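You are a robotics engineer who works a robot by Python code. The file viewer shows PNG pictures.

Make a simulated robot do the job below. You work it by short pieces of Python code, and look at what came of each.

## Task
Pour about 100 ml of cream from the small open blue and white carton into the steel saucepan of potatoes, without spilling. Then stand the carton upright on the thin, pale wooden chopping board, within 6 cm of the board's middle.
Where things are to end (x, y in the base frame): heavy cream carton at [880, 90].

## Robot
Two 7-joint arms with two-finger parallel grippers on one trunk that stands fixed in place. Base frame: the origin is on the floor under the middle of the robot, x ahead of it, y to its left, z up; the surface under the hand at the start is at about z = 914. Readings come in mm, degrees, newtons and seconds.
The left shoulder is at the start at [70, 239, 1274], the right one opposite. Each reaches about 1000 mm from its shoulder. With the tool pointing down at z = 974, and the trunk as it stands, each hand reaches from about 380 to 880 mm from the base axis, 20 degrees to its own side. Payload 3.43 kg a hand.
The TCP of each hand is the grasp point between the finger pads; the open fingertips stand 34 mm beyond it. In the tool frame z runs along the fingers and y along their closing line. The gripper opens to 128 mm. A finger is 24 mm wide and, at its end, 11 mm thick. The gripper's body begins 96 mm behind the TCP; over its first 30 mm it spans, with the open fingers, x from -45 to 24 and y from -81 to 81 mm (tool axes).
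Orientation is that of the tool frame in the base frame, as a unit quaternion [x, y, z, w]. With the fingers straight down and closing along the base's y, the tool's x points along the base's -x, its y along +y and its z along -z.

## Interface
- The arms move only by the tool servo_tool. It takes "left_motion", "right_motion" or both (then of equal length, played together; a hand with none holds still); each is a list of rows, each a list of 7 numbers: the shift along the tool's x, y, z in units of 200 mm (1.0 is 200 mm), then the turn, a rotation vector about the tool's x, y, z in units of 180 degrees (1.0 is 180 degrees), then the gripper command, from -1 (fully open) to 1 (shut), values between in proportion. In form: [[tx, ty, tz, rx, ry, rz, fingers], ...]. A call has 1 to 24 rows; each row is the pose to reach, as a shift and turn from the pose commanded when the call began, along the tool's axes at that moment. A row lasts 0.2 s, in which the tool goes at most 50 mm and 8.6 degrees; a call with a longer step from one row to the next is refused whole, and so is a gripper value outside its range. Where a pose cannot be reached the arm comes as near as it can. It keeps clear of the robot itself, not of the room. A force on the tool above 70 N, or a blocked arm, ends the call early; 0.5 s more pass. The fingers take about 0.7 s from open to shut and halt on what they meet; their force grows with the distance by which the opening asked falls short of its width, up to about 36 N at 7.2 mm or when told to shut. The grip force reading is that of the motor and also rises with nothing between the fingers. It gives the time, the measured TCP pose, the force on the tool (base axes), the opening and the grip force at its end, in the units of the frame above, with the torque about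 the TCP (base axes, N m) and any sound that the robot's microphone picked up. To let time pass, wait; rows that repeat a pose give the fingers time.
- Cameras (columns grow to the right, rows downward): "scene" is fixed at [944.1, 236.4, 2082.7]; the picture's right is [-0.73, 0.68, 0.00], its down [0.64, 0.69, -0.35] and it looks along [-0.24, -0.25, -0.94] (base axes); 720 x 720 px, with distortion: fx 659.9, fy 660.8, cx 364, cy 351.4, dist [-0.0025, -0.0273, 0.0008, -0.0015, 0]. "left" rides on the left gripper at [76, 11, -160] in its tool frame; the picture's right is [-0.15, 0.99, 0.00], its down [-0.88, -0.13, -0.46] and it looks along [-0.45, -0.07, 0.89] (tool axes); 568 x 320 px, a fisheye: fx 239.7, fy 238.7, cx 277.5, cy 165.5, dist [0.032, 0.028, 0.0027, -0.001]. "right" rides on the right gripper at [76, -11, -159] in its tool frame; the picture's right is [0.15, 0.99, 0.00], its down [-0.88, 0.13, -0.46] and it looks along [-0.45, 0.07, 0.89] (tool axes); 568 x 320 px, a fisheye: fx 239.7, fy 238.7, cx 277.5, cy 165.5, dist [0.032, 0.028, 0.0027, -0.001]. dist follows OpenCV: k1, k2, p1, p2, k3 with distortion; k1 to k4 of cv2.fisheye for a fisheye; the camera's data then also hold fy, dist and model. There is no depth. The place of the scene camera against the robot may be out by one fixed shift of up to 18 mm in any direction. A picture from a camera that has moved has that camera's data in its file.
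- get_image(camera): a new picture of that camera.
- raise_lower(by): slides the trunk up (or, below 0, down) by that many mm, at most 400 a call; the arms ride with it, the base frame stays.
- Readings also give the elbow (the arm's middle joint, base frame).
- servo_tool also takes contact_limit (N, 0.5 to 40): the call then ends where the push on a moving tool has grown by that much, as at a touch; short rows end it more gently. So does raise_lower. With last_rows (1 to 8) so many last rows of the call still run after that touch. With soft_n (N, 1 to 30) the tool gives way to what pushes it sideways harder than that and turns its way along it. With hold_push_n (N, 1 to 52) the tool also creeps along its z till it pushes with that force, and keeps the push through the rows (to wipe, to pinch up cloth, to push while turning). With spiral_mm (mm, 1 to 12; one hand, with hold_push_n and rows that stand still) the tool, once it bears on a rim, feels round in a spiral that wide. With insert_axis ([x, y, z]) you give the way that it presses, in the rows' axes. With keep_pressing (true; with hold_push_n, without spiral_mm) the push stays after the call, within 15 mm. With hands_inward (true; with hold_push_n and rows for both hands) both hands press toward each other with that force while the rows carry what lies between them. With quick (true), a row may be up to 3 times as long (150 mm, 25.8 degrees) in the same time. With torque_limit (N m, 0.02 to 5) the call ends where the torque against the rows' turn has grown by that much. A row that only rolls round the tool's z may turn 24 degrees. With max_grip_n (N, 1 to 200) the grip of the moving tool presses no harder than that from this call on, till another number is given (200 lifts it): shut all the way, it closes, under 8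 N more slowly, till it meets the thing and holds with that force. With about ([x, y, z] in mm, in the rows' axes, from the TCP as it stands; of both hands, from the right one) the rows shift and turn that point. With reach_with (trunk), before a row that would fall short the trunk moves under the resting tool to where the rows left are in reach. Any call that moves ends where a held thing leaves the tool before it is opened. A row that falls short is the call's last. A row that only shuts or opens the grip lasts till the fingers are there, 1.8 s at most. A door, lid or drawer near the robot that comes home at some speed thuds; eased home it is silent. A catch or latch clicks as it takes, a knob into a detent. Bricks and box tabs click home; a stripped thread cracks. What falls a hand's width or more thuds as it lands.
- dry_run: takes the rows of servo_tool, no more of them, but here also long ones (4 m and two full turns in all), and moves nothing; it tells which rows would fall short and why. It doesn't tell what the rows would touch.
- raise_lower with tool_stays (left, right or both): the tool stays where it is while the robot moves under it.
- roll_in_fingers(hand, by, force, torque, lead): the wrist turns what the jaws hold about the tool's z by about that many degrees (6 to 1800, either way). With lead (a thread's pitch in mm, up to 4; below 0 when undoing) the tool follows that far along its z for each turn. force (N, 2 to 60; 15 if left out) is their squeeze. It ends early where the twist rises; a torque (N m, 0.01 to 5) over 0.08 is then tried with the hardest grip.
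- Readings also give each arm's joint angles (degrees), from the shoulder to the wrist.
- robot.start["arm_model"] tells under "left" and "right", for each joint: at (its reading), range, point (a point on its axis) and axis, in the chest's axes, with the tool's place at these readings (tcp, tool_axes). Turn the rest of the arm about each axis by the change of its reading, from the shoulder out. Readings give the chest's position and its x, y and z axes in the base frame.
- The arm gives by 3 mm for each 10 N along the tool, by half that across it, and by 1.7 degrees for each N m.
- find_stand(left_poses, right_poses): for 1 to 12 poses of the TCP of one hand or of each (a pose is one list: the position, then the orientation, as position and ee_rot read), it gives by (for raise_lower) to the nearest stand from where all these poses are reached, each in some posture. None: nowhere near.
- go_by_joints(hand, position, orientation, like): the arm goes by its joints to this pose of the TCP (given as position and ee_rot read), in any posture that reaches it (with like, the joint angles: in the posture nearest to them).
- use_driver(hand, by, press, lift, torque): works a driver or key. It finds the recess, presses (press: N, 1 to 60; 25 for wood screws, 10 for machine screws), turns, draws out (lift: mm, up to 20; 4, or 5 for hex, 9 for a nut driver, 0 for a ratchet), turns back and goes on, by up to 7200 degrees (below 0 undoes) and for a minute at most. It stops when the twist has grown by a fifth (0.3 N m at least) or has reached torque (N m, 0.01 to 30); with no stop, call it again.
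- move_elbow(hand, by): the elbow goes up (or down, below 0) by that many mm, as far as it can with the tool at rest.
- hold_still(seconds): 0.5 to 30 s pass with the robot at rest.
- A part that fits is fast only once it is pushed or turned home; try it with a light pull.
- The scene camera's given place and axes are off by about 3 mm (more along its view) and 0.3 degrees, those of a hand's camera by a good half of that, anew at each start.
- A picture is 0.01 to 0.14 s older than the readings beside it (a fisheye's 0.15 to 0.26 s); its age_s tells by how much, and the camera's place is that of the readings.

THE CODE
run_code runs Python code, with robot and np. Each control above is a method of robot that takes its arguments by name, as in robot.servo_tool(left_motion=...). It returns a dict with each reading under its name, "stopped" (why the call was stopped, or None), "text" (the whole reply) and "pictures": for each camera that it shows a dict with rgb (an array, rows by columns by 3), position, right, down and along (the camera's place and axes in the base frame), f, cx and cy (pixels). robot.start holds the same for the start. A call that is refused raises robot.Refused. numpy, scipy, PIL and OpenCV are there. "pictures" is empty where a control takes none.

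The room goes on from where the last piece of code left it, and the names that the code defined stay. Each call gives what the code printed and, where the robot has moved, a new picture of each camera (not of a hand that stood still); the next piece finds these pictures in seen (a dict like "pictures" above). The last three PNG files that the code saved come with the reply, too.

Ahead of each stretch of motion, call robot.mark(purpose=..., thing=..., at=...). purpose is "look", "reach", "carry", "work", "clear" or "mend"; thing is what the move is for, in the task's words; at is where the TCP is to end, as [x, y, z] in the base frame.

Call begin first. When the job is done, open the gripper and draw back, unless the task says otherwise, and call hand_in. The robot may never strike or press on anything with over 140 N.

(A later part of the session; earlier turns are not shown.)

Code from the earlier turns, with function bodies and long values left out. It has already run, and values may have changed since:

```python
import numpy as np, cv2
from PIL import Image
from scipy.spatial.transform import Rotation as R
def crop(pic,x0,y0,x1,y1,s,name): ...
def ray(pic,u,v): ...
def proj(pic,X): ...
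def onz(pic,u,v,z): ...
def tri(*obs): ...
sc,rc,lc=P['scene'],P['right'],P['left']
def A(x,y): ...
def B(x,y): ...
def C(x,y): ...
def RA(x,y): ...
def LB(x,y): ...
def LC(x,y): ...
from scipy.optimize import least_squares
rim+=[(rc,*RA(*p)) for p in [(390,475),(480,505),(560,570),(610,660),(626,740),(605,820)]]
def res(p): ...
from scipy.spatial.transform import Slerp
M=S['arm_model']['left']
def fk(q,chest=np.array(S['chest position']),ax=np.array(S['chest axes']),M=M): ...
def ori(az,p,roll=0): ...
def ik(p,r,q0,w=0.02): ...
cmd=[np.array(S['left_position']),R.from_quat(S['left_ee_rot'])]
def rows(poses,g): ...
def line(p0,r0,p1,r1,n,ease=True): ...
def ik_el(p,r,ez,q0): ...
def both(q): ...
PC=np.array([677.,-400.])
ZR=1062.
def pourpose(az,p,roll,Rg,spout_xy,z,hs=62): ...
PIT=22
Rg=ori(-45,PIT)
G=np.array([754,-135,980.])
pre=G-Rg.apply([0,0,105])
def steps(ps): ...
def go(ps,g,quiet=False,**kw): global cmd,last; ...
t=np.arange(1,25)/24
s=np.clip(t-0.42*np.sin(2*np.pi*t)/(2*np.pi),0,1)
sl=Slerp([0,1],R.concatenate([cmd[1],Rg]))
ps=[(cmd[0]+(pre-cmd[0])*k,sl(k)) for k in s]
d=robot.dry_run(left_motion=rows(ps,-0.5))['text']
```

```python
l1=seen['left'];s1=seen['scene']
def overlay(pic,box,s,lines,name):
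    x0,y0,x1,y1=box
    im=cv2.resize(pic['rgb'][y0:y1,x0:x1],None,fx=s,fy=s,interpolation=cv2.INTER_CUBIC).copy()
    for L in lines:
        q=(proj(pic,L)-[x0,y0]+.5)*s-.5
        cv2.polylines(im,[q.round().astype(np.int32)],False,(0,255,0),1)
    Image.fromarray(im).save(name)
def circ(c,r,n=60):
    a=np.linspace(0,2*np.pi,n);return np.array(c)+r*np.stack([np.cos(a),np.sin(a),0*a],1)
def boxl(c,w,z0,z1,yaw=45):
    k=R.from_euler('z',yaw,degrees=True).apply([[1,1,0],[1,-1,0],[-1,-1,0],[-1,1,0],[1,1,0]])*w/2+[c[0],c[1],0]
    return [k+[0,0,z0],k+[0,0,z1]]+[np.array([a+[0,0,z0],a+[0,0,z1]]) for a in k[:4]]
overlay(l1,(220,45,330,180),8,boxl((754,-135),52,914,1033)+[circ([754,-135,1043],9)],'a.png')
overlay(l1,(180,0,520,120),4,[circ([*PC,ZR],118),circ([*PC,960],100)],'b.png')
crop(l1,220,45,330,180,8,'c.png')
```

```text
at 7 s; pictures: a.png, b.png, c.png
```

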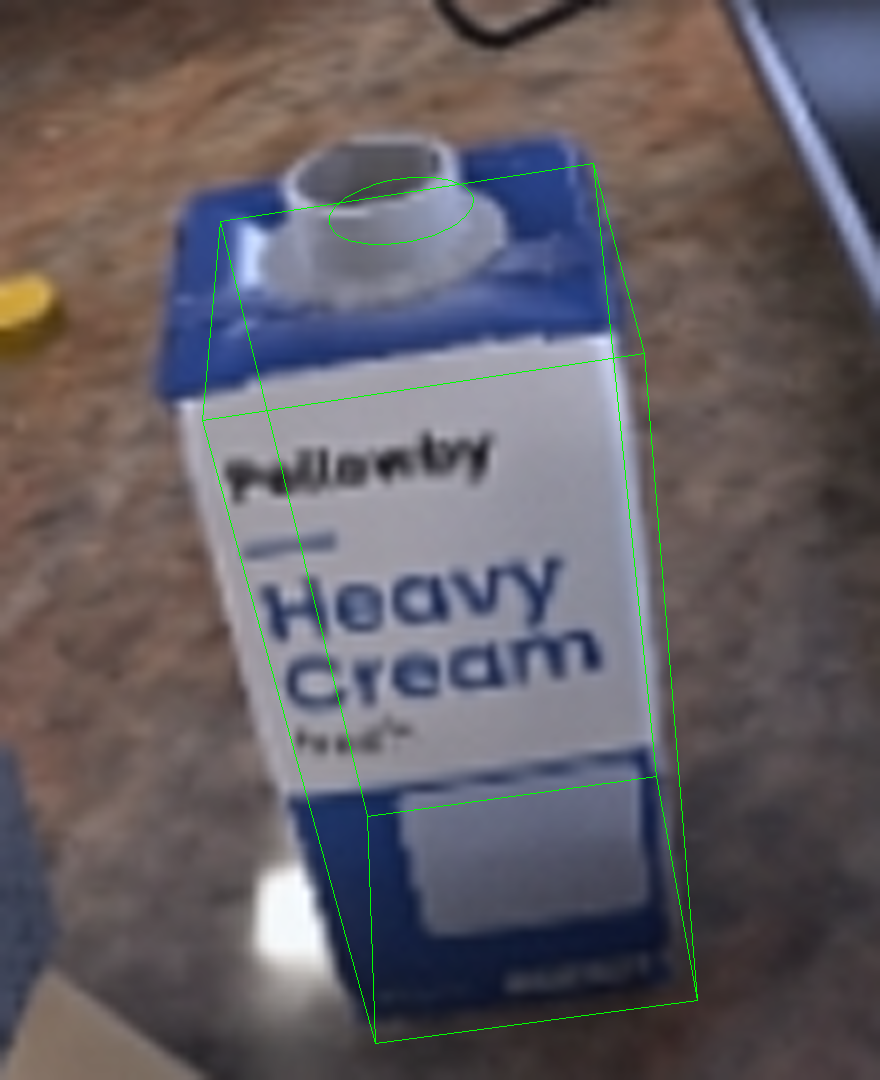

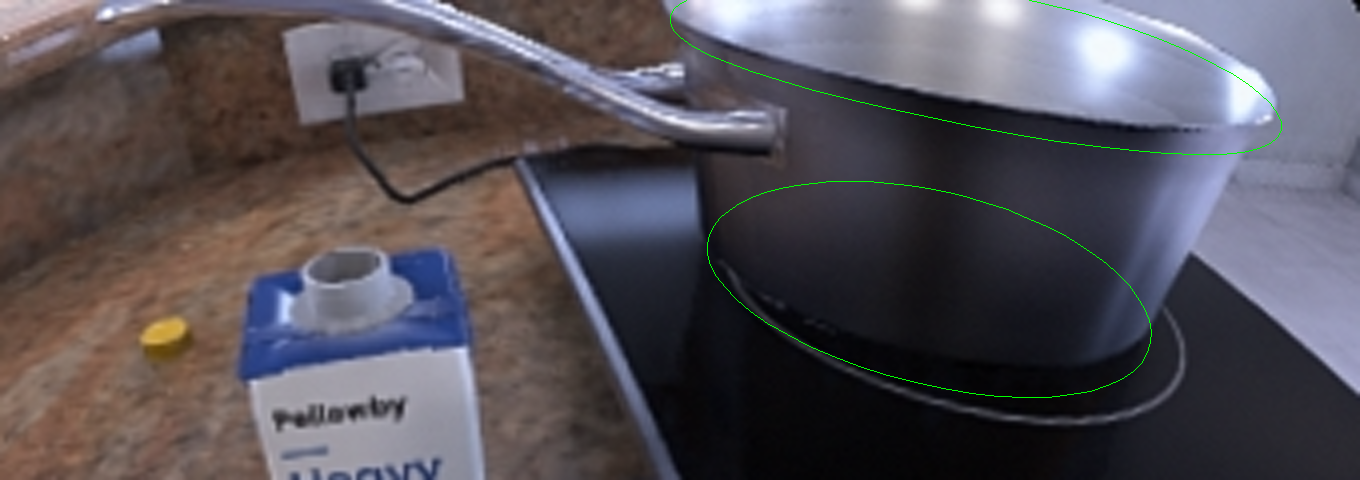

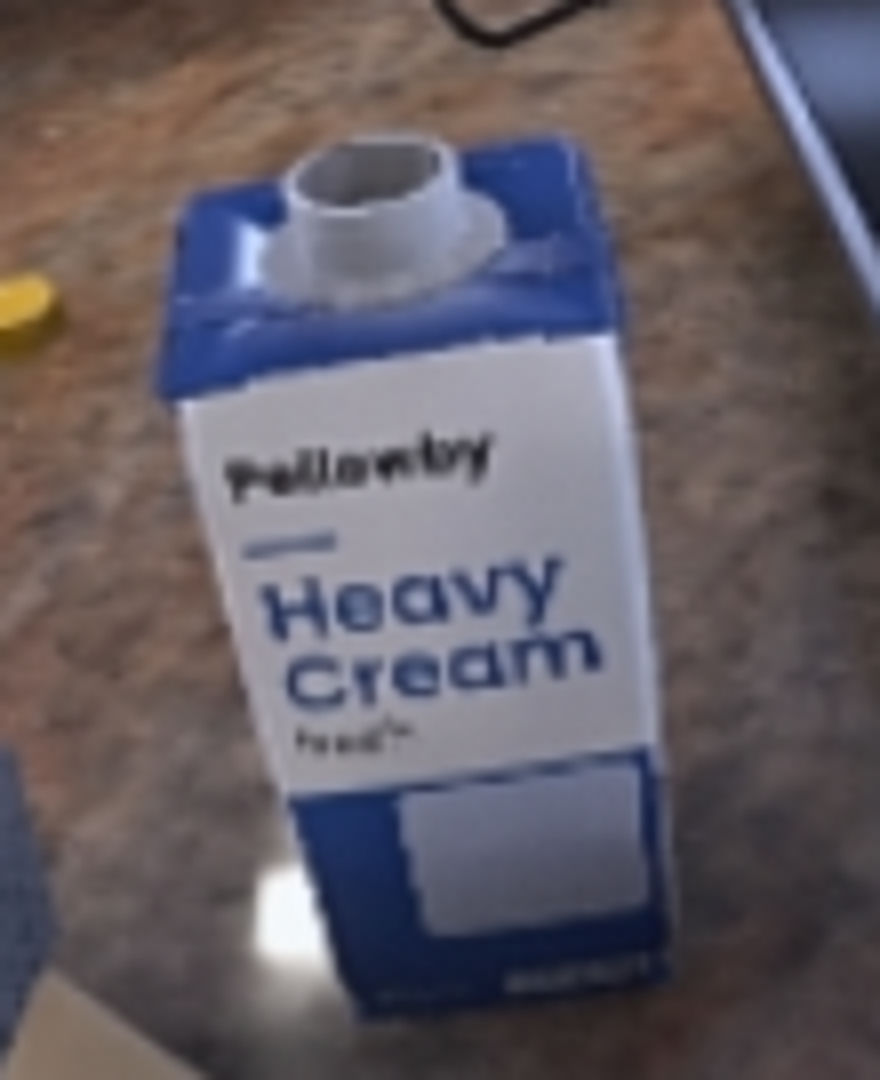

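```python
def D(x,y): return (220+(x+.5)/8-.5,45+(y+.5)/8-.5)
def E(x,y): return (180+(x+.5)/4-.5,0+(y+.5)/4-.5)
print('spout',tri((sc,*A(396,363)),(rc,*C(485,572)),(l1,*D(370,174))))
print('fl',tri((sc,*A(562,562)),(rc,*C(618,560)),(l1,*D(158,392))))
print('fr',tri((sc,*A(585,230)),(rc,*C(515,435)),(l1,*D(622,325))))
print('br',tri((sc,*A(248,220)),(l1,*D(572,133))))
print('bl',tri((sc,*A(222,552)),(l1,*D(187,195))))
for p in [(355,1018),(672,985)]: print('base',onz(l1,*D(*p),914))
print('spout dia',np.linalg.norm(onz(l1,*D(283,188),1046)-onz(l1,*D(457,162),1046)),np.linalg.norm(onz(l1,*D(293,187),1046)-onz(l1,*D(445,163),1046)))
print('handle end',tri((sc,*B(365,903)),(l1,*E(100,14))),'fork',tri((sc,*B(375,620)),(l1,*E(560,65))))
rim2=rim+[(l1,*E(*p)) for p in [(668,8),(720,42),(850,78),(1000,106),(1150,126),(1250,123),(1275,105),(1230,52),(1130,8)]]
def res2(p):
    c=circ(p[:3],p[3],1500);pr={id(k):proj(k,c) for k in (sc,lc,rc,l1)}
    return [np.min(np.linalg.norm(pr[id(k)]-[u,v],axis=1)) for k,u,v in rim2]
f=least_squares(res2,[677,-400,1066,118],diff_step=1e-3);print(f.x,np.array(res2(f.x)))
```

```text
spout (array([ 755.3, -135.2, 1046. ]), [0.3, 2.7, 2.9])
fl (array([ 756.1,  -97.4, 1034.9]), [0.3, 3.1, 3.2])
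fr (array([ 717.7, -135.1, 1035.7]), [0.7, 1.8, 2.2])
br (array([ 755.4, -170.9, 1038.2]), [0.9, 0.9])
bl (array([ 793.3, -132.7, 1037.9]), [0.2, 0.2])
base [ 760.22 -100.07  914.  ]
base [ 722.37 -135.09  914.  ]
spout dia 22.009705590333116 19.22843149010299
handle end (array([ 865.2, -153. , 1107.6]), [0.2, 0.2]) fork (array([ 779.2, -266.4, 1062.5]), [1.5, 1.5])
[ 677.7  -396.78 1068.91  117.49] [0.32 0.21 0.62 1.04 0.58 0.31 0.24 0.78 0.96 1.01 0.7  0.18 0.27 0.13 0.19 0.3  0.83 0.39 0.6  1.59 1.96 1.73 1.57 0.17 0.8  1.23 1.75 1.45 1.91
 2.12 1.32 0.1  0.2  0.17 0.55 0.22 0.39 0.98 1.28 2.1  2.12 0.88 1.25]
at 7 s; pictures: none, as the robot has not moved
```

```python
PC=np.array([678.,-397.]);ZR=1069.
tare=[]
for k in range(2):
    h=robot.hold_still(seconds=1.5);tare.append(h);print(h['text'] if k==0 else '',h['left_force'],h['left_torque'],h['right_force'],h['right_torque'])
```

```text
time_s: 8.1
left_position: [682.8, -63.9, 1021.2]
left_ee_rot: [0.766, -0.321, 0.515, 0.215]
left_force: [0.0, -0.3, -0.2]
left_mean force: [0.12, -0.07, -0.09]
left_torque: [-0.02, -0.01, 0.02]
left_opening: 97.5
left_grasp_force: 0.1
left_joint angles: [28.4, 2.5, -26.9, 108.4, 28.8, -64.1, 172.3]
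left_elbow: [298.2, 242.2, 911.1]
right_position: [453.0, -260.2, 1363.2]
right_ee_rot: [0.0, 1.0, 0.001, -0.002]
right_force: [0.2, -0.2, -0.5]
right_mean force: [-0.05, -0.05, 0.16]
right_torque: [-0.04, 0.04, 0.0]
right_opening: 128.0
right_grasp_force: 0.0
right_joint angles: [120.5, 47.6, -75.8, 109.7, -55.3, 115.2, -107.3]
right_elbow: [334.0, -535.2, 1443.6]
trunk travel left (down, up): [-755.0, 185.0]
chest position: [4.9, -2.4, 1274.4]
chest axes: [[1.0, 0.0, -0.0036], [0.0, 1.0, 0.0012], [0.0036, -0.0012, 1.0]] [0.0, -0.3, -0.2] [-0.02, -0.01, 0.02] [0.2, -0.2, -0.5] [-0.04, 0.04, 0.0]
 [-0.5, -0.4, -0.8] [-0.03, 0.01, 0.02] [0.5, -0.7, -0.5] [0.0, 0.0, -0.01]
at 10 s; pictures: scene
```

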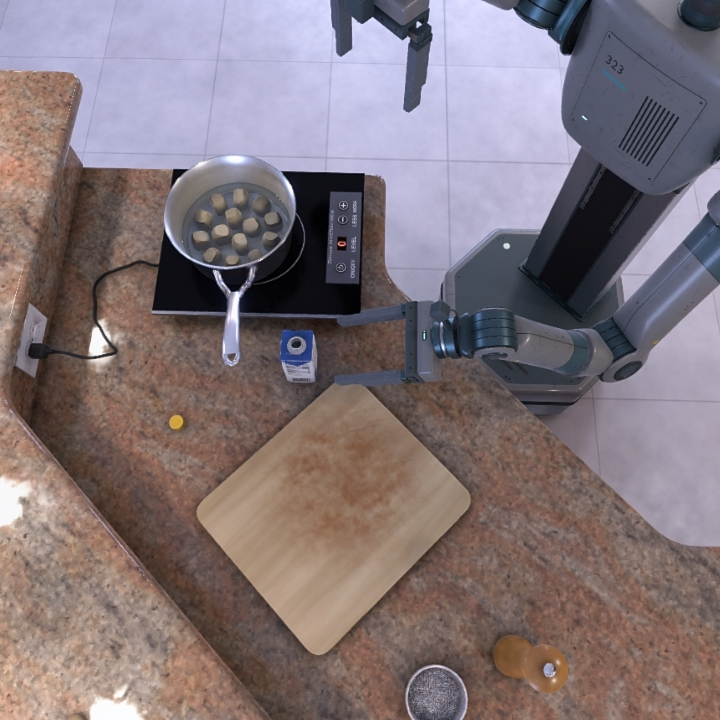

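```python
print([(h['left_mean force'],h['right_mean force']) for h in tare])
G=np.array([756,-134,978.])
ps=line(*cmd,G,Rg,7)
print(steps(ps))
go(ps,-0.5,quiet=True)
e=np.array(last['left_position'])-G;print(last['left_position'],last['left_force'],last['stopped'],Rg.inv().apply(e))
if last['stopped'] is None and abs(Rg.inv().apply(e)[1])<3:
    go([(G,Rg)],1,max_grip_n=12)
```

```text
[([0.12, -0.07, -0.09], [-0.05, -0.05, 0.16]), ([0.13, 0.11, 0.03], [0.19, -0.35, 0.22])]
(np.float64(24.025451595564615), np.float64(7.790736068605902e-15))
[754.2, -133.3, 981.0] [0.5, 0.7, -1.3] None [ 2.12  0.78 -2.76]
time_s: 15.3
left_position: [754.2, -132.6, 980.3]
left_ee_rot: [0.765, -0.317, 0.517, 0.214]
left_force: [-0.3, 0.0, 1.6]
left_mean force: [0.06, -0.14, 0.11]
left_torque: [0.03, 0.07, 0.03]
left_opening: 55.2
left_grasp_force: 10.2
left_joint angles: [30.9, -11.3, -19.6, 86.9, 25.8, -55.4, 156.7]
left_elbow: [314.4, 144.2, 933.6]
right_position: [452.9, -260.2, 1363.3]
right_ee_rot: [0.0, 1.0, 0.001, -0.002]
right_force: [0.1, -0.4, -0.3]
right_mean force: [0.08, -0.14, -0.21]
right_torque: [0.01, 0.01, 0.0]
right_opening: 128.0
right_grasp_force: 0.0
right_joint angles: [120.5, 47.6, -75.8, 109.7, -55.3, 115.1, -107.2]
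right_elbow: [333.9, -530.9, 1436.6]
left joints allow a turn about the tool's z of: [360.0, 0.0]
trunk travel left (down, up): [-755.0, 185.0]
chest position: [3.7, -0.9, 1273.7]
chest axes: [[1.0, 0.0, -0.0036], [0.0, 1.0, 0.0016], [0.0036, -0.0016, 1.0]]
err [-1.8  1.4  2.3] [-0.05 -0.08 -0.  ]
at 15 s; pictures: scene, left
```

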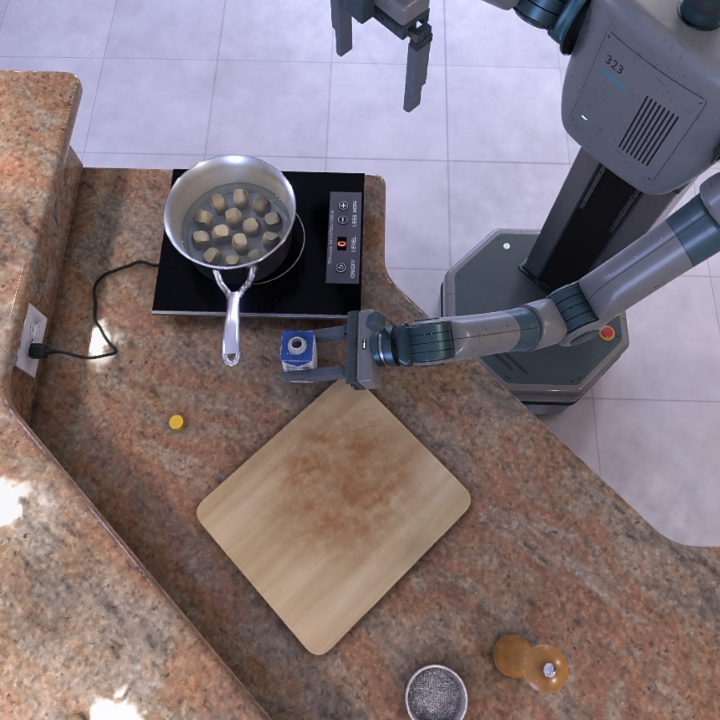

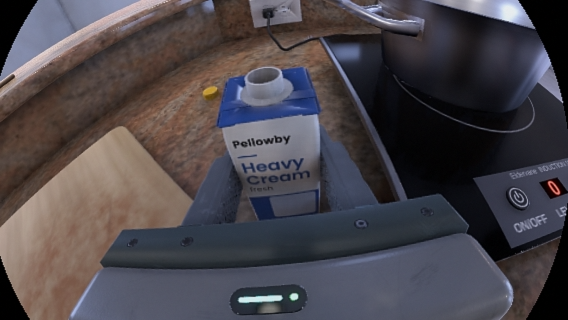

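```python
l2=seen['left']
Gm=np.array(last['left_position']);Rgm=R.from_quat(last['left_ee_rot'])
def grid(xs,ys,zs,d=7):
    a=[np.linspace(l,h,max(2,int((h-l)/d)+1)) for l,h in (xs,ys,zs)]
    g=np.stack(np.meshgrid(*a,indexing='ij'),-1).reshape(-1,3)
    m=np.zeros(len(g),bool)
    for i,(l,h) in enumerate((xs,ys,zs)): m|=np.isclose(g[:,i],l)|np.isclose(g[:,i],h)
    return g[m]
Rc=R.from_euler('z',-45,degrees=True);C0=np.array([756,-134,914.])
Rtc=Rgm.inv()*Rc;ttc=Rgm.inv().apply(C0-Gm)   # carton frame in the tool
cart=Rtc.apply(np.r_[grid((-28,28),(-28,28),(0,123)),grid((-11,11),(-11,11),(123,134))])+ttc
hand=np.r_[grid((-13,13),(28,48),(-96,35)),grid((-13,13),(-48,-28),(-96,35)),grid((-45,24),(-81,81),(-126,-96)),grid((-45,45),(-70,70),(-160,-126)),grid((-45,100),(-45,45),(-280,-140),12)]
sp_t=Rtc.apply([0,0,133])+ttc
hpts=np.array([[752,-305,1052],[779,-266,1064],[815,-218,1098],[840,-185,1108],[865,-153,1108.]])
hl=np.concatenate([np.linspace(hpts[i],hpts[i+1],8) for i in range(4)])
from scipy.spatial import cKDTree
obs=cKDTree(np.concatenate([circ([*PC,z],r,150) for z,r in [(1069,118),(1066,110),(1050,108),(1030,108)]]+[hl+o for o in ([0,0,6],[14,-11,4],[-14,11,4])]))
def clear(p,r): return [round(float(obs.query(r.apply(c)+p)[0].min())) for c in (cart,hand)],round(float((r.apply(cart)+p)[:,2].min()))
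AZ=-62;SP=PC+[14,16]
def tilt(r): return np.degrees(np.arccos((r*Rtc).apply([0,0,1])[2]))
def pp(roll):
    r=ori(AZ,PIT,roll);o=r.apply(sp_t)
    w=np.clip(1-roll/60,0,1)**2
    xy=SP-o[:2]+w*np.array([30,15])
    z=np.interp(roll,[0,30,60,80,100,130],[1160,1152,1132,1127,1127,1130])
    return np.r_[xy,z],r
# liquid model
def vol(r,W=53,H=120,rs=9.5,hs=133):
    up=(r*Rtc).inv().apply([0,0,1.]);lip=hs*up[2]-rs*np.hypot(*up[:2])
    g=np.stack(np.meshgrid((np.arange(40)+.5)/40*W-W/2,(np.arange(40)+.5)/40*W-W/2,(np.arange(60)+.5)/60*H+1),-1)
    return (g@up<lip).mean()*W*W*H/1000
for roll in range(0,131,10):
    p,r=pp(roll);print(roll,round(tilt(r),1),p,clear(p,r),(p+r.apply(sp_t)).round(0),round(vol(r)))
from scipy.interpolate import BPoly
p0,r0=pp(0)
bz=BPoly(np.array([G,G+[0,0,120],[745,-130,1185],[730,-200,1170],p0])[:,None,:],[0,1])
t=np.arange(1,21)/20;s=np.clip(t-0.8*np.sin(2*np.pi*t)/(2*np.pi),0,1)
lift=[(bz(k),ori(-45+(AZ+45)*(3*k*k-2*k**3),PIT)) for k in s]
print(steps(lift),[clear(*a)[0] for a in lift])
print(robot.dry_run(left_motion=rows(lift+[pp(30),pp(60),pp(90),pp(115)],1))['text'])
```

```text
0 0.1 [ 720.62 -364.05 1160.  ] ([35, 68], 1094) [ 722. -366. 1227.] 337
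10 9.3 [ 721.23 -363.81 1157.33] ([32, 70], 1087) [ 713. -371. 1223.] 337
20 18.5 [ 723.55 -363.52 1154.67] ([33, 57], 1082) [ 705. -374. 1218.] 337
30 27.8 [ 727.3  -363.28 1152.  ] ([30, 46], 1079) [ 700. -377. 1211.] 335
40 37.0 [ 732.16 -363.21 1145.33] ([20, 34], 1073) [ 695. -379. 1199.] 329
50 46.1 [ 737.87 -363.36 1138.67] ([10, 27], 1069) [ 693. -381. 1185.] 321
60 55.2 [ 744.19 -363.76 1132.  ] ([2, 25], 1067) [ 692. -381. 1170.] 308
70 64.3 [ 750.05 -364.84 1129.5 ] ([4, 25], 1070) [ 692. -381. 1158.] 287
80 73.2 [ 754.45 -366.97 1127.  ] ([9, 21], 1074) [ 692. -381. 1146.] 246
90 81.9 [ 757.25 -370.1  1127.  ] ([16, 11], 1081) [ 692. -381. 1136.] 173
100 90.5 [ 758.37 -374.13 1127.  ] ([21, 7], 1089) [ 692. -381. 1126.] 98
110 98.9 [ 757.78 -378.93 1128.  ] ([26, 9], 1081) [ 692. -381. 1117.] 37
120 106.9 [ 755.49 -384.36 1129.  ] ([30, 12], 1075) [ 692. -381. 1109.] 16
130 114.4 [ 751.57 -390.26 1130.  ] ([33, 14], 1070) [ 692. -381. 1101.] 8
(np.float64(29.392177089497356), np.float64(2.2540552916926644)) [[76, 107], [72, 101], [67, 93], [60, 83], [51, 71], [47, 60], [46, 48], [45, 35], [41, 33], [36, 34], [27, 33], [17, 38], [22, 49], [31, 60], [29, 71], [28, 69], [27, 68], [30, 67], [32, 67], [35, 68]]
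every row is in reach
at 15 s; pictures: scene
```

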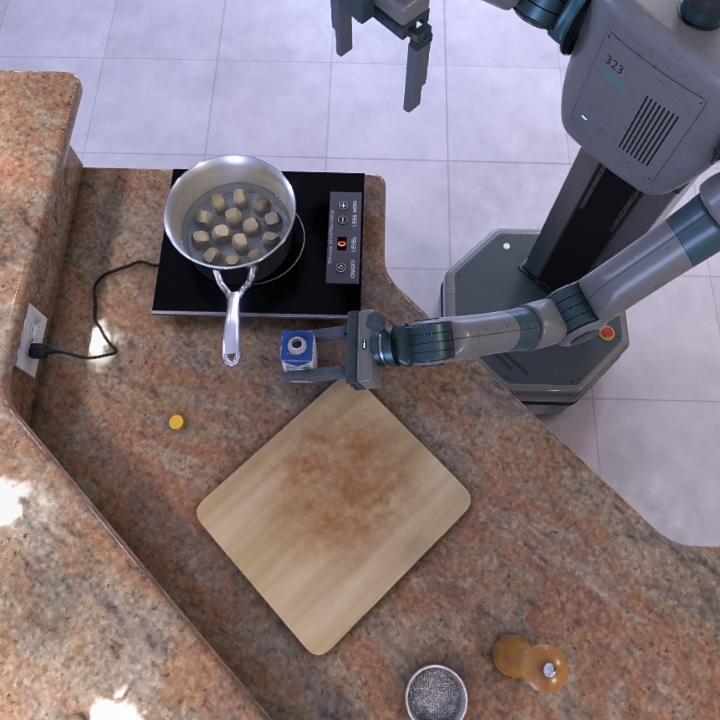

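```python
SP=PC+[8,12]
def pp(roll):
    r=ori(AZ,PIT,roll);o=r.apply(sp_t)
    w=np.clip(1-roll/60,0,1)**2
    xy=SP-o[:2]+w*np.array([30,15])
    z=np.interp(roll,[0,30,60,80,100,130],[1162,1156,1145,1139,1137,1137])
    return np.r_[xy,z],r
print([clear(*pp(k))[0] for k in range(0,131,10)])
p0,r0=pp(0)
bz=BPoly(np.array([G,G+[0,0,120],[730,-120,1195],[712,-190,1178],p0])[:,None,:],[0,1])
lift=[(bz(k),ori(-45+(AZ+45)*(3*k*k-2*k**3),PIT)) for k in s]
cl=[clear(*a)[0] for a in lift];print(steps(lift),cl)
d=robot.dry_run(left_motion=rows(lift+[pp(30),pp(60),pp(90),pp(115)],1))['text'];print(d)
if 'every row' in d and np.min(cl)>20:
    robot.mark(purpose='carry',thing='heavy cream carton',at=p0.tolist())
    go(lift,1)
    h=robot.hold_still(seconds=5);W0=h['left_mean force'];print(W0,h['left_position'])
```

```text
[[41, 71], [38, 73], [38, 60], [37, 50], [30, 40], [22, 34], [16, 33], [13, 34], [19, 31], [26, 22], [31, 18], [35, 20], [39, 22], [42, 23]]
(np.float64(30.88840100824078), np.float64(2.2540552916926644)) [[76, 107], [72, 101], [67, 93], [61, 83], [52, 72], [49, 61], [51, 50], [52, 41], [51, 44], [48, 47], [40, 48], [32, 49], [33, 56], [36, 67], [34, 75], [32, 73], [31, 71], [34, 71], [38, 71], [41, 71]]
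every row is in reach
time_s: 19.8
left_position: [712.9, -367.6, 1161.7]
left_ee_rot: [0.709, -0.429, 0.48, 0.288]
left_force: [-0.3, 0.2, -2.3]
left_torque: [0.03, 0.01, 0.0]
left_opening: 55.2
left_grasp_force: 10.5
left_joint angles: [59.7, -20.9, -40.4, 67.5, 37.4, -54.4, 172.8]
left_elbow: [423.3, 66.0, 1097.9]
right_position: [453.1, -260.4, 1363.1]
right_ee_rot: [0.0, 1.0, 0.001, -0.002]
right_force: [1.0, -0.2, 0.1]
right_torque: [-0.02, -0.02, -0.01]
right_opening: 128.0
right_grasp_force: 0.1
right_joint angles: [120.6, 47.5, -75.8, 109.8, -55.2, 115.1, -107.0]
right_elbow: [335.0, -534.1, 1441.6]
left joints allow a turn about the tool's z of: [360.0, 0.0]
trunk travel left (down, up): [-755.0, 185.0]
chest position: [5.8, -3.2, 1274.7]
chest axes: [[1.0, 0.0, -0.0043], [0.0, 1.0, 0.0024], [0.0043, -0.0024, 1.0]]
err [-1.72  0.45 -0.3 ] [ 0.02 -0.21 -0.22]
[-0.13, -0.1, -2.51] [713.0, -367.2, 1161.5]
at 25 s; pictures: scene, left
```

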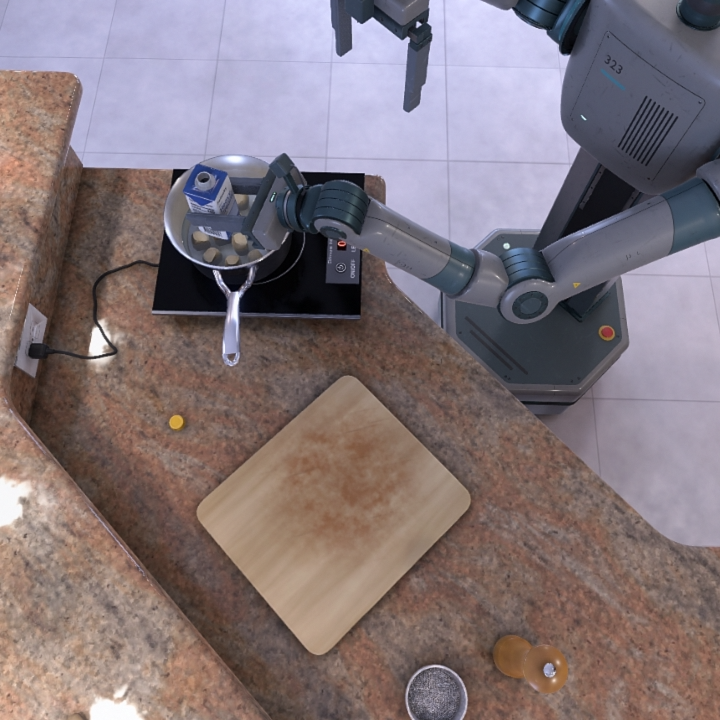

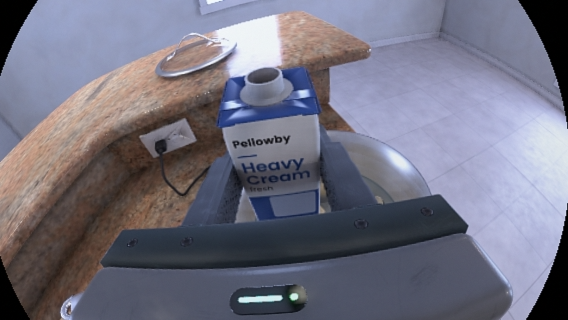

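```python
roll=0
def tiltto(r1,n,ease=0.6,hold=0,**kw):
    global roll
    t=np.arange(1,n+1)/n;s=np.clip(t-ease*np.sin(2*np.pi*t)/(2*np.pi),0,1)
    ps=[pp(roll+(r1-roll)*k) for k in s];ps+=[ps[-1]]*hold
    o=go(ps,1,quiet=True,**kw);roll=r1
    rm=R.from_quat(o['left_ee_rot'])
    print('t',o['time_s'],'roll',r1,'tilt',round(tilt(rm),1),'spout',np.array(o['left_position'])+rm.apply(sp_t),o['stopped'],o.get('left_mean force'),o['left_opening'])
    return o
robot.mark(purpose='work',thing='pour cream from the carton into the saucepan',at=pp(94)[0].tolist())
o=tiltto(72,14)
print(o['pictures'].keys())
h=robot.hold_still(seconds=3);W1=h['left_mean force'];print(W1)
a=robot.get_image(camera='left')['pictures']['left']
spw=cmd[0]+cmd[1].apply(sp_t)
overlay(a,(140,0,568,260),3,[circ([*PC,ZR],118),np.linspace(spw,[*spw[:2],985],10)],'a.png')
crop(robot.get_image(camera='right')['pictures']['right'],130,90,330,240,5,'b.png')
```

```text
t 28.6 roll 72 tilt 65.8 spout [ 684.   -384.49 1170.01] None None 55.2
dict_keys([])
[0.01, -0.05, -2.6]
at 32 s; pictures: scene, left, a.png, b.png
```

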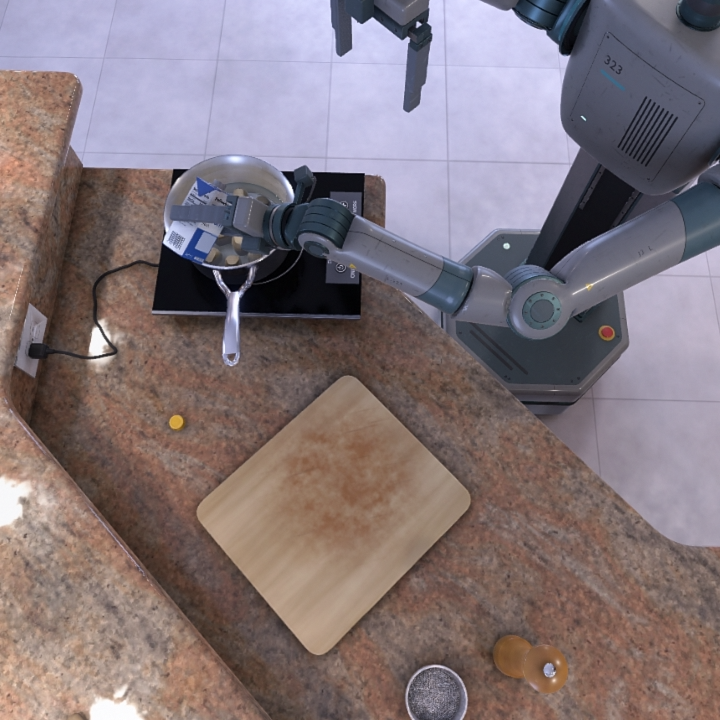

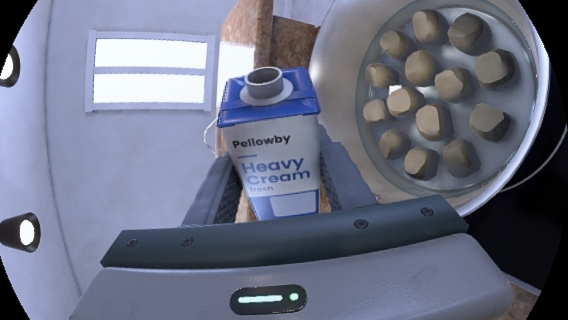

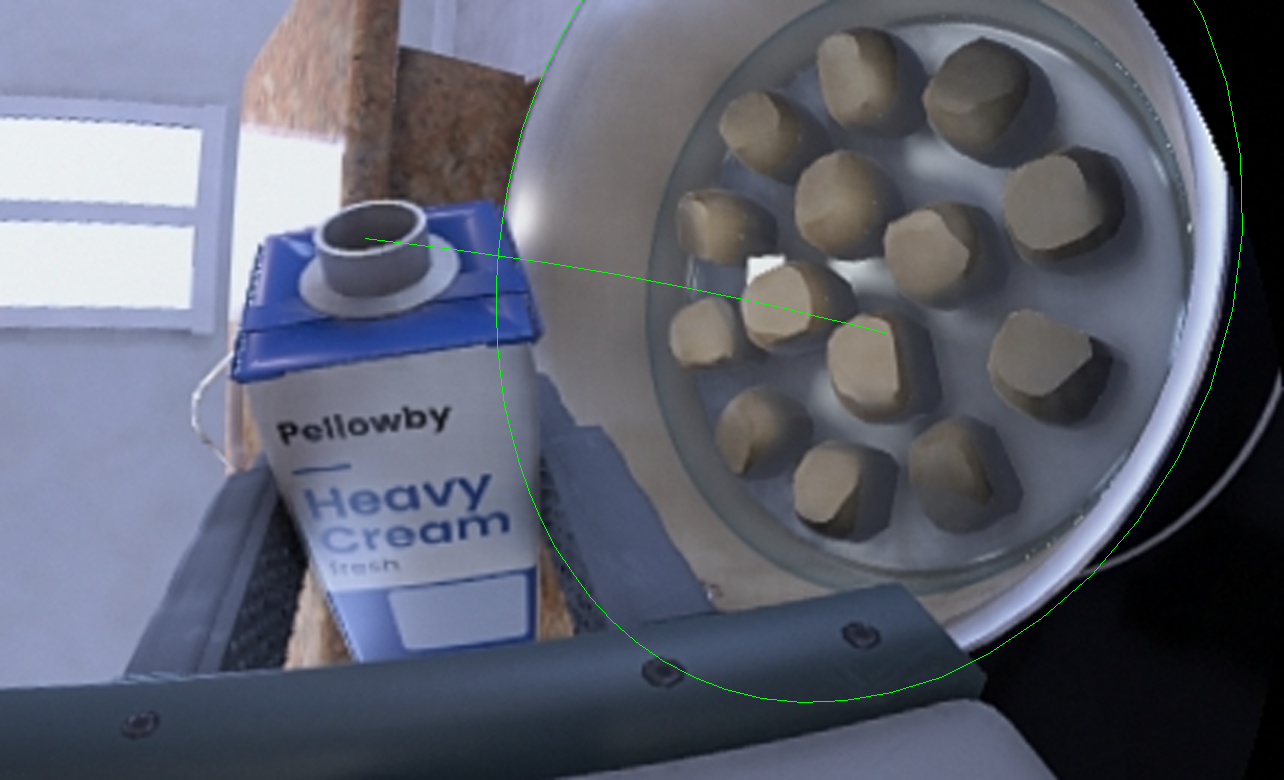

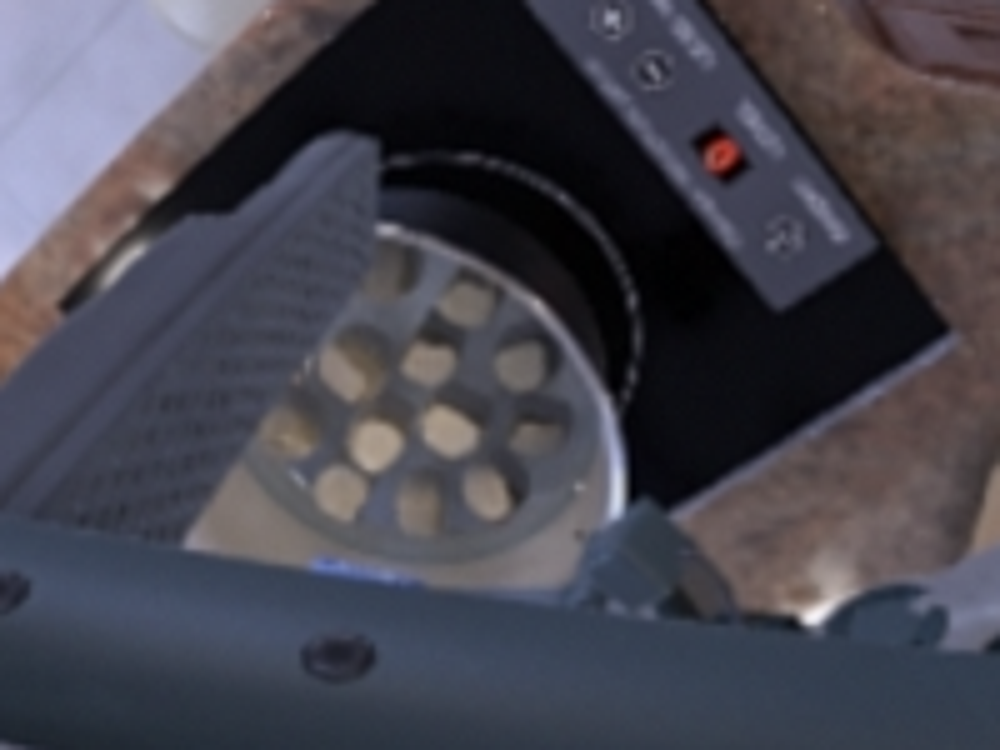

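```python
def snap(): return robot.get_image(camera='left')['pictures']['left']['rgb'][0:220,200:568]
def sheet(ims,name='a.png',nc=2,s=2):
    ims=list(ims)
    while len(ims)%nc: ims.append(ims[0]*0)
    im=np.vstack([np.hstack(ims[i:i+nc]) for i in range(0,len(ims),nc)])
    Image.fromarray(cv2.resize(im,None,fx=s,fy=s,interpolation=cv2.INTER_CUBIC)).save(name)
def weigh(sec):
    h=robot.hold_still(seconds=sec);print('  t',h['time_s'],h['left_mean force'],[l for l in h['text'].split('\n') if 'sound' in l or 'hear' in l]);return -h['left_mean force'][2]
ims=[]
tiltto(87,10);ims.append(snap())
for k in range(2):
    w=weigh(2);ims.append(snap())
    if w<1.6: tiltto(65,4);break
sheet(ims)
```

```text
t 34.1 roll 87 tilt 79.3 spout [ 684.21 -385.1  1151.33] None None 55.2
  t 36.9 [-0.22, 0.1, -2.37] []
  t 39.6 [-0.02, 0.19, -2.35] []
at 40 s; pictures: scene, left, a.png
```

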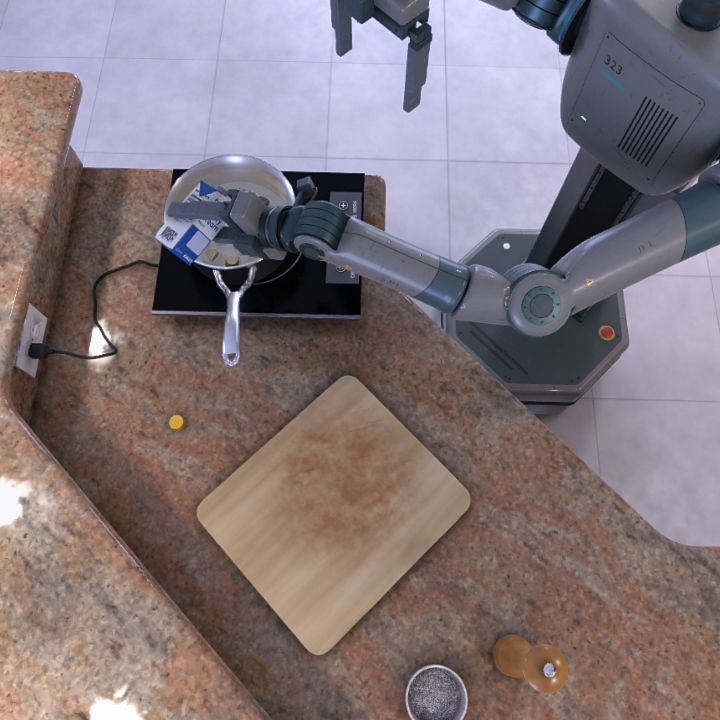

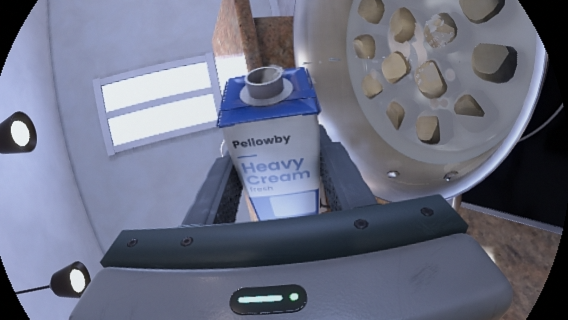

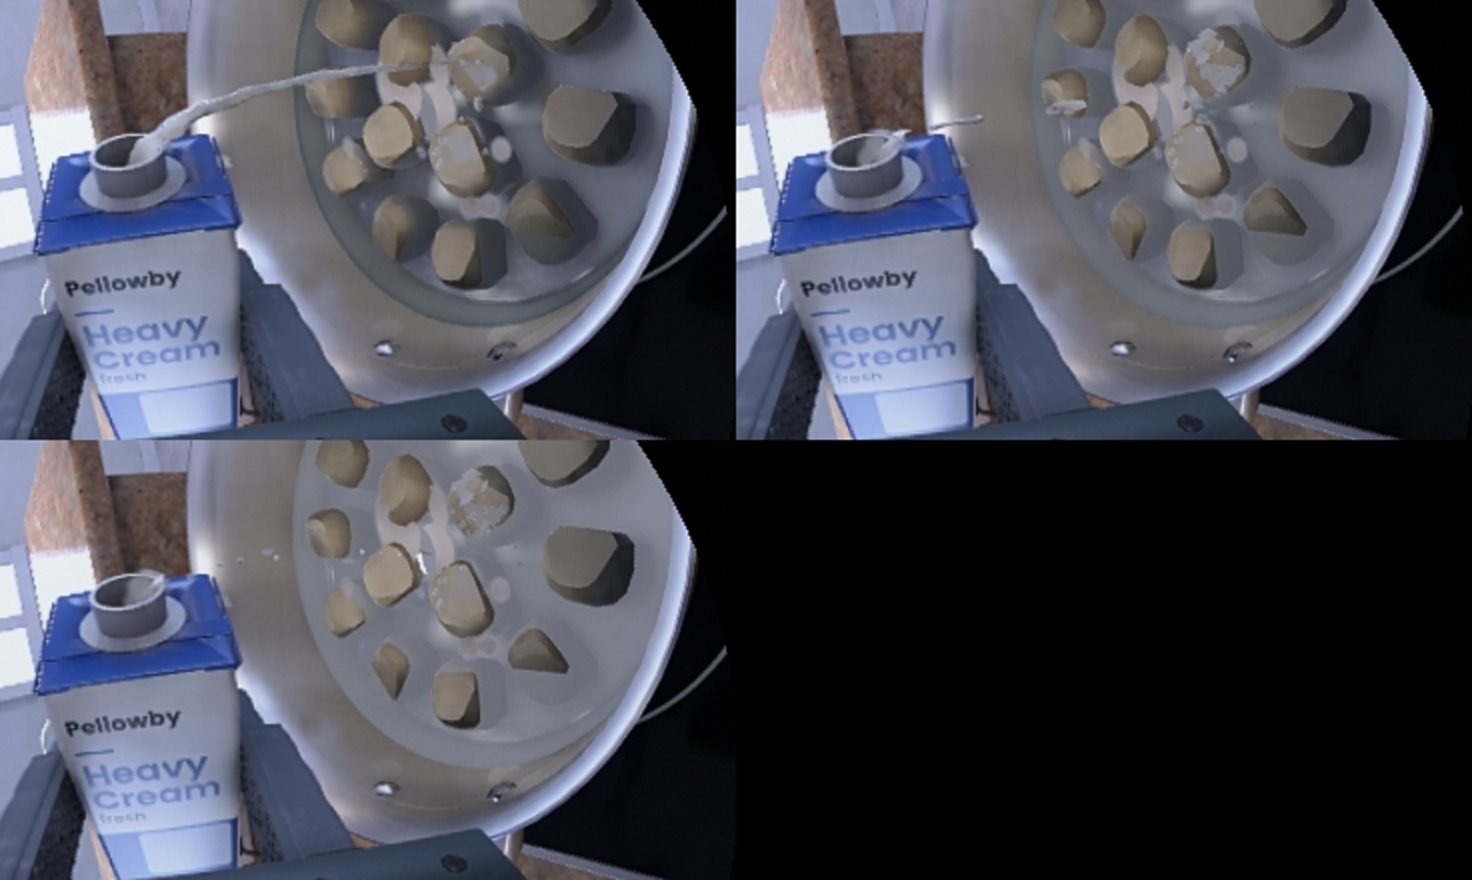

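```python
ims=[]
tiltto(95,10);ims.append(snap())
ws=[]
for k in range(3):
    w=weigh(2);ws.append(w);ims.append(snap())
    if w<1.5: tiltto(65,4);break
sheet(ims)
```

```text
t 47.3 roll 95 tilt 86.2 spout [ 683.58 -384.48 1141.56] None None 55.2
  t 50.1 [-0.1, -0.04, -1.63] []
  t 52.8 [-0.04, 0.03, -1.64] []
  t 55.6 [-0.27, 0.12, -1.58] []
at 56 s; pictures: scene, left, a.png
```

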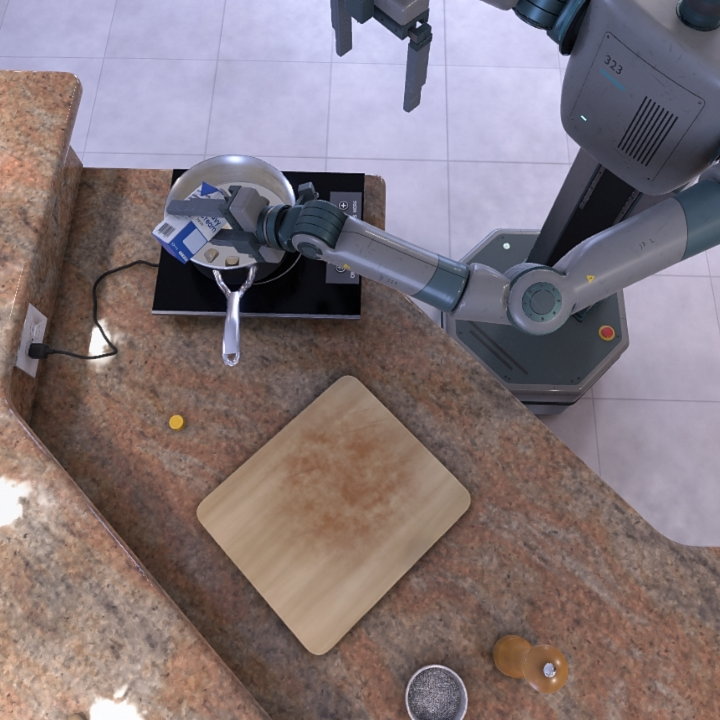

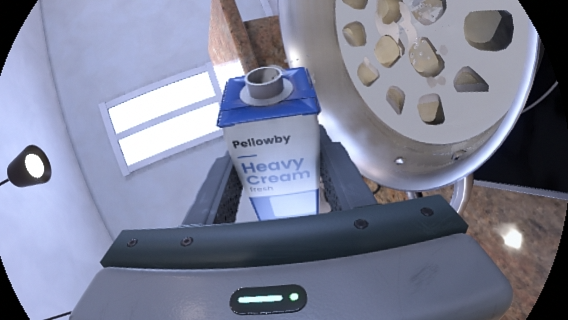

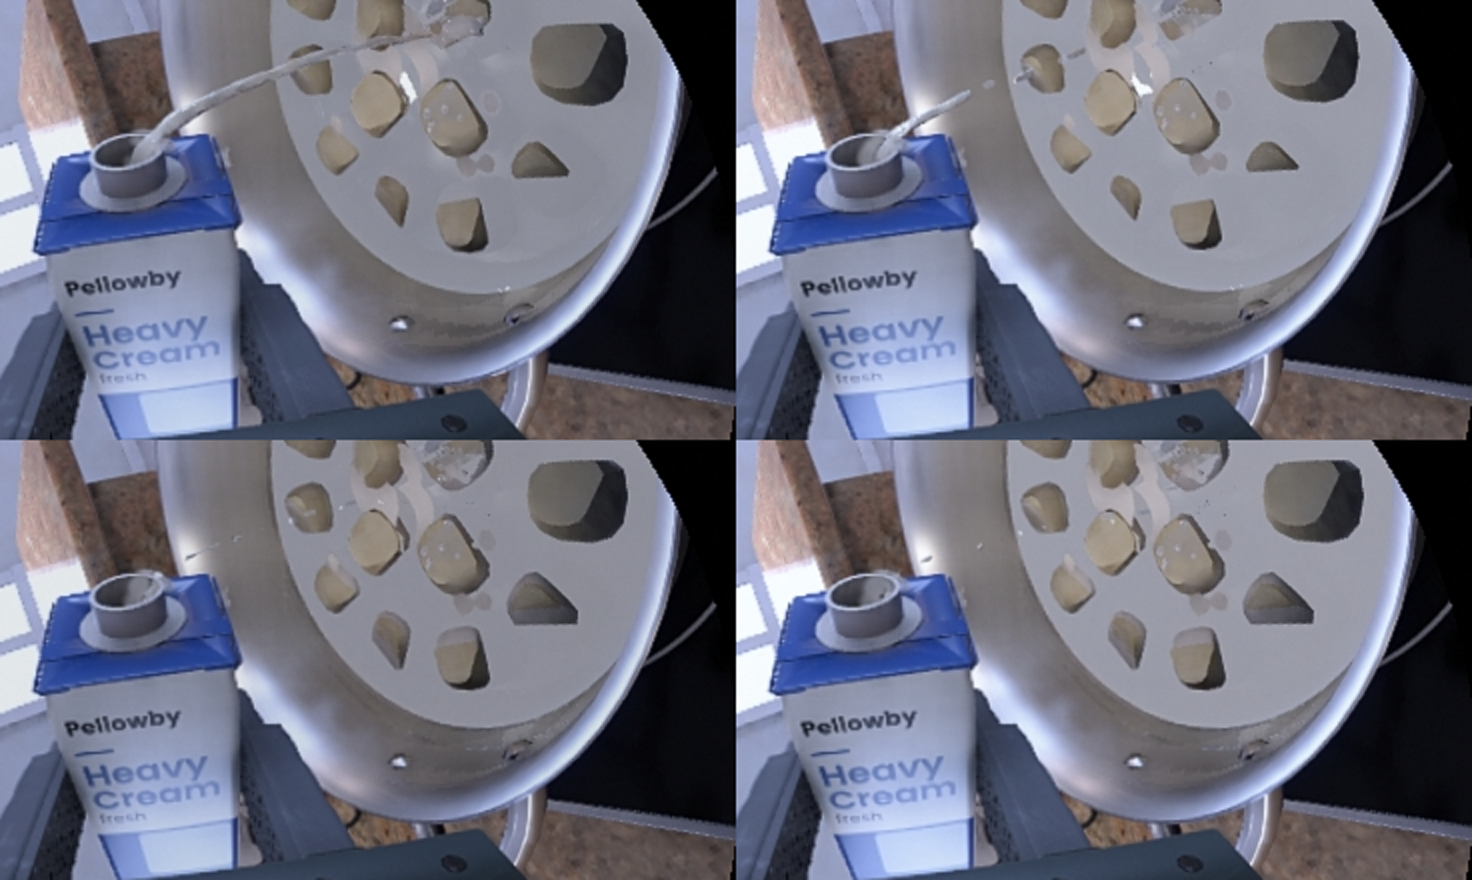

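```python
d=robot.dry_run(left_motion=rows([pp(k) for k in np.linspace(88,0,14)],1))['text'];print(d)
robot.mark(purpose='work',thing='end the pour: right the carton over the saucepan',at=pp(0)[0].tolist())
o=tiltto(0,16,ease=0.4)
print(o['left_joint angles'])
w=weigh(5);print((2.54-w)/9.81*1000)
```

```text
every row is in reach
t 62.0 roll 0 tilt 0.2 spout [ 714.58 -367.65 1229.1 ] None None 55.1
[59.6, -21.1, -39.9, 67.6, 37.3, -54.8, 172.5]
  t 67.0 [0.01, -0.01, -1.58] []
97.85932721712537
at 67 s; pictures: scene, left
```

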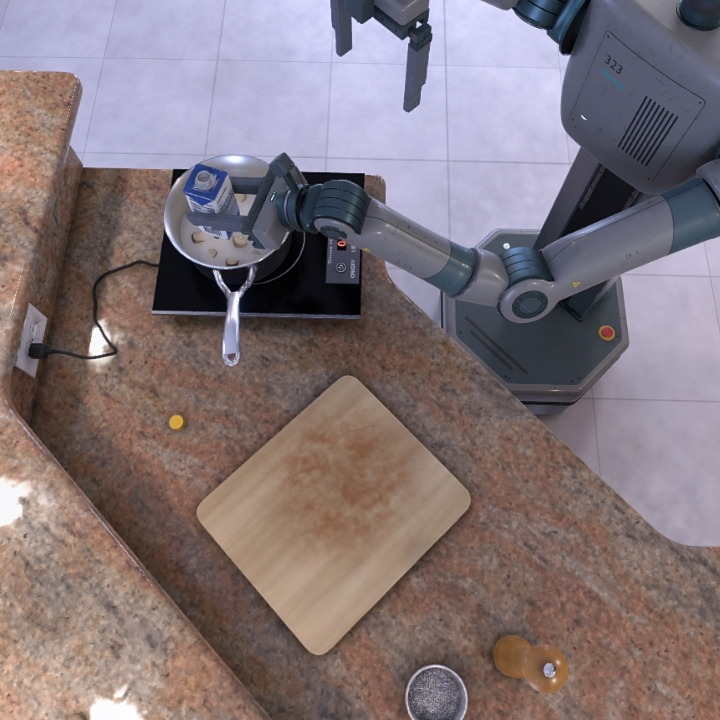

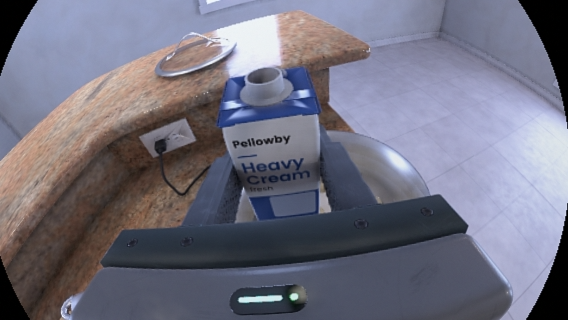

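```python
print(tri((sc,198,512),(l1,153,111),(l2,122,126)))
print(tri((sc,349,376),(l1,272,207)))
for z in (918,922,926,930):
    print(z,'edge y:',onz(l1,200,146,z)[1].round(1),onz(l2,160,165,z)[1].round(1),onz(lc,*LC(160,410),z)[1].round(1),onz(sc,271,441,z)[1].round(1))
Rp=ori(-40,PIT);off=Rp.apply(ttc);print(off)
PL=np.array([880-off[0],91-off[1],922-off[2]])
above=PL+[0,0,14]
bz=BPoly(np.array([cmd[0],[700,-200,1195],[770,20,1160],above+[0,0,110],above])[:,None,:],[0,1])
t=np.arange(1,25)/24;s=np.clip(t-0.85*np.sin(2*np.pi*t)/(2*np.pi),0,1)
carry=[(bz(k),ori(AZ+(-40-AZ)*(3*k*k-2*k**3),PIT)) for k in s]
cl=[clear(*a)[0] for a in carry];print(steps(carry),cl)
print(robot.dry_run(left_motion=rows(carry,1))['text'])
```

```text
(array([1059.1,  -67.5,  923.3]), [9.4, 7.8, 3.1])
(array([705.8, -60. , 933.5]), [0.7, 0.7])
918 edge y: -76.4 -73.9 -67.5 -68.3
922 edge y: -74.9 -73.5 -66.0 -67.3
926 edge y: -73.4 -73.1 -64.5 -66.2
930 edge y: -71.8 -72.7 -63.0 -65.2
[  1.82  -1.19 -66.3 ]
(np.float64(49.597142497652584), np.float64(2.5106067026890146)) [[39, 72], [38, 72], [35, 73], [33, 74], [35, 76], [37, 78], [38, 67], [30, 52], [37, 50], [55, 59], [72, 77], [95, 95], [113, 104], [135, 119], [155, 137], [171, 154], [182, 169], [189, 180], [194, 189], [197, 196], [200, 200], [201, 204], [202, 206], [203, 207]]
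every row is in reach
at 67 s; pictures: scene
```

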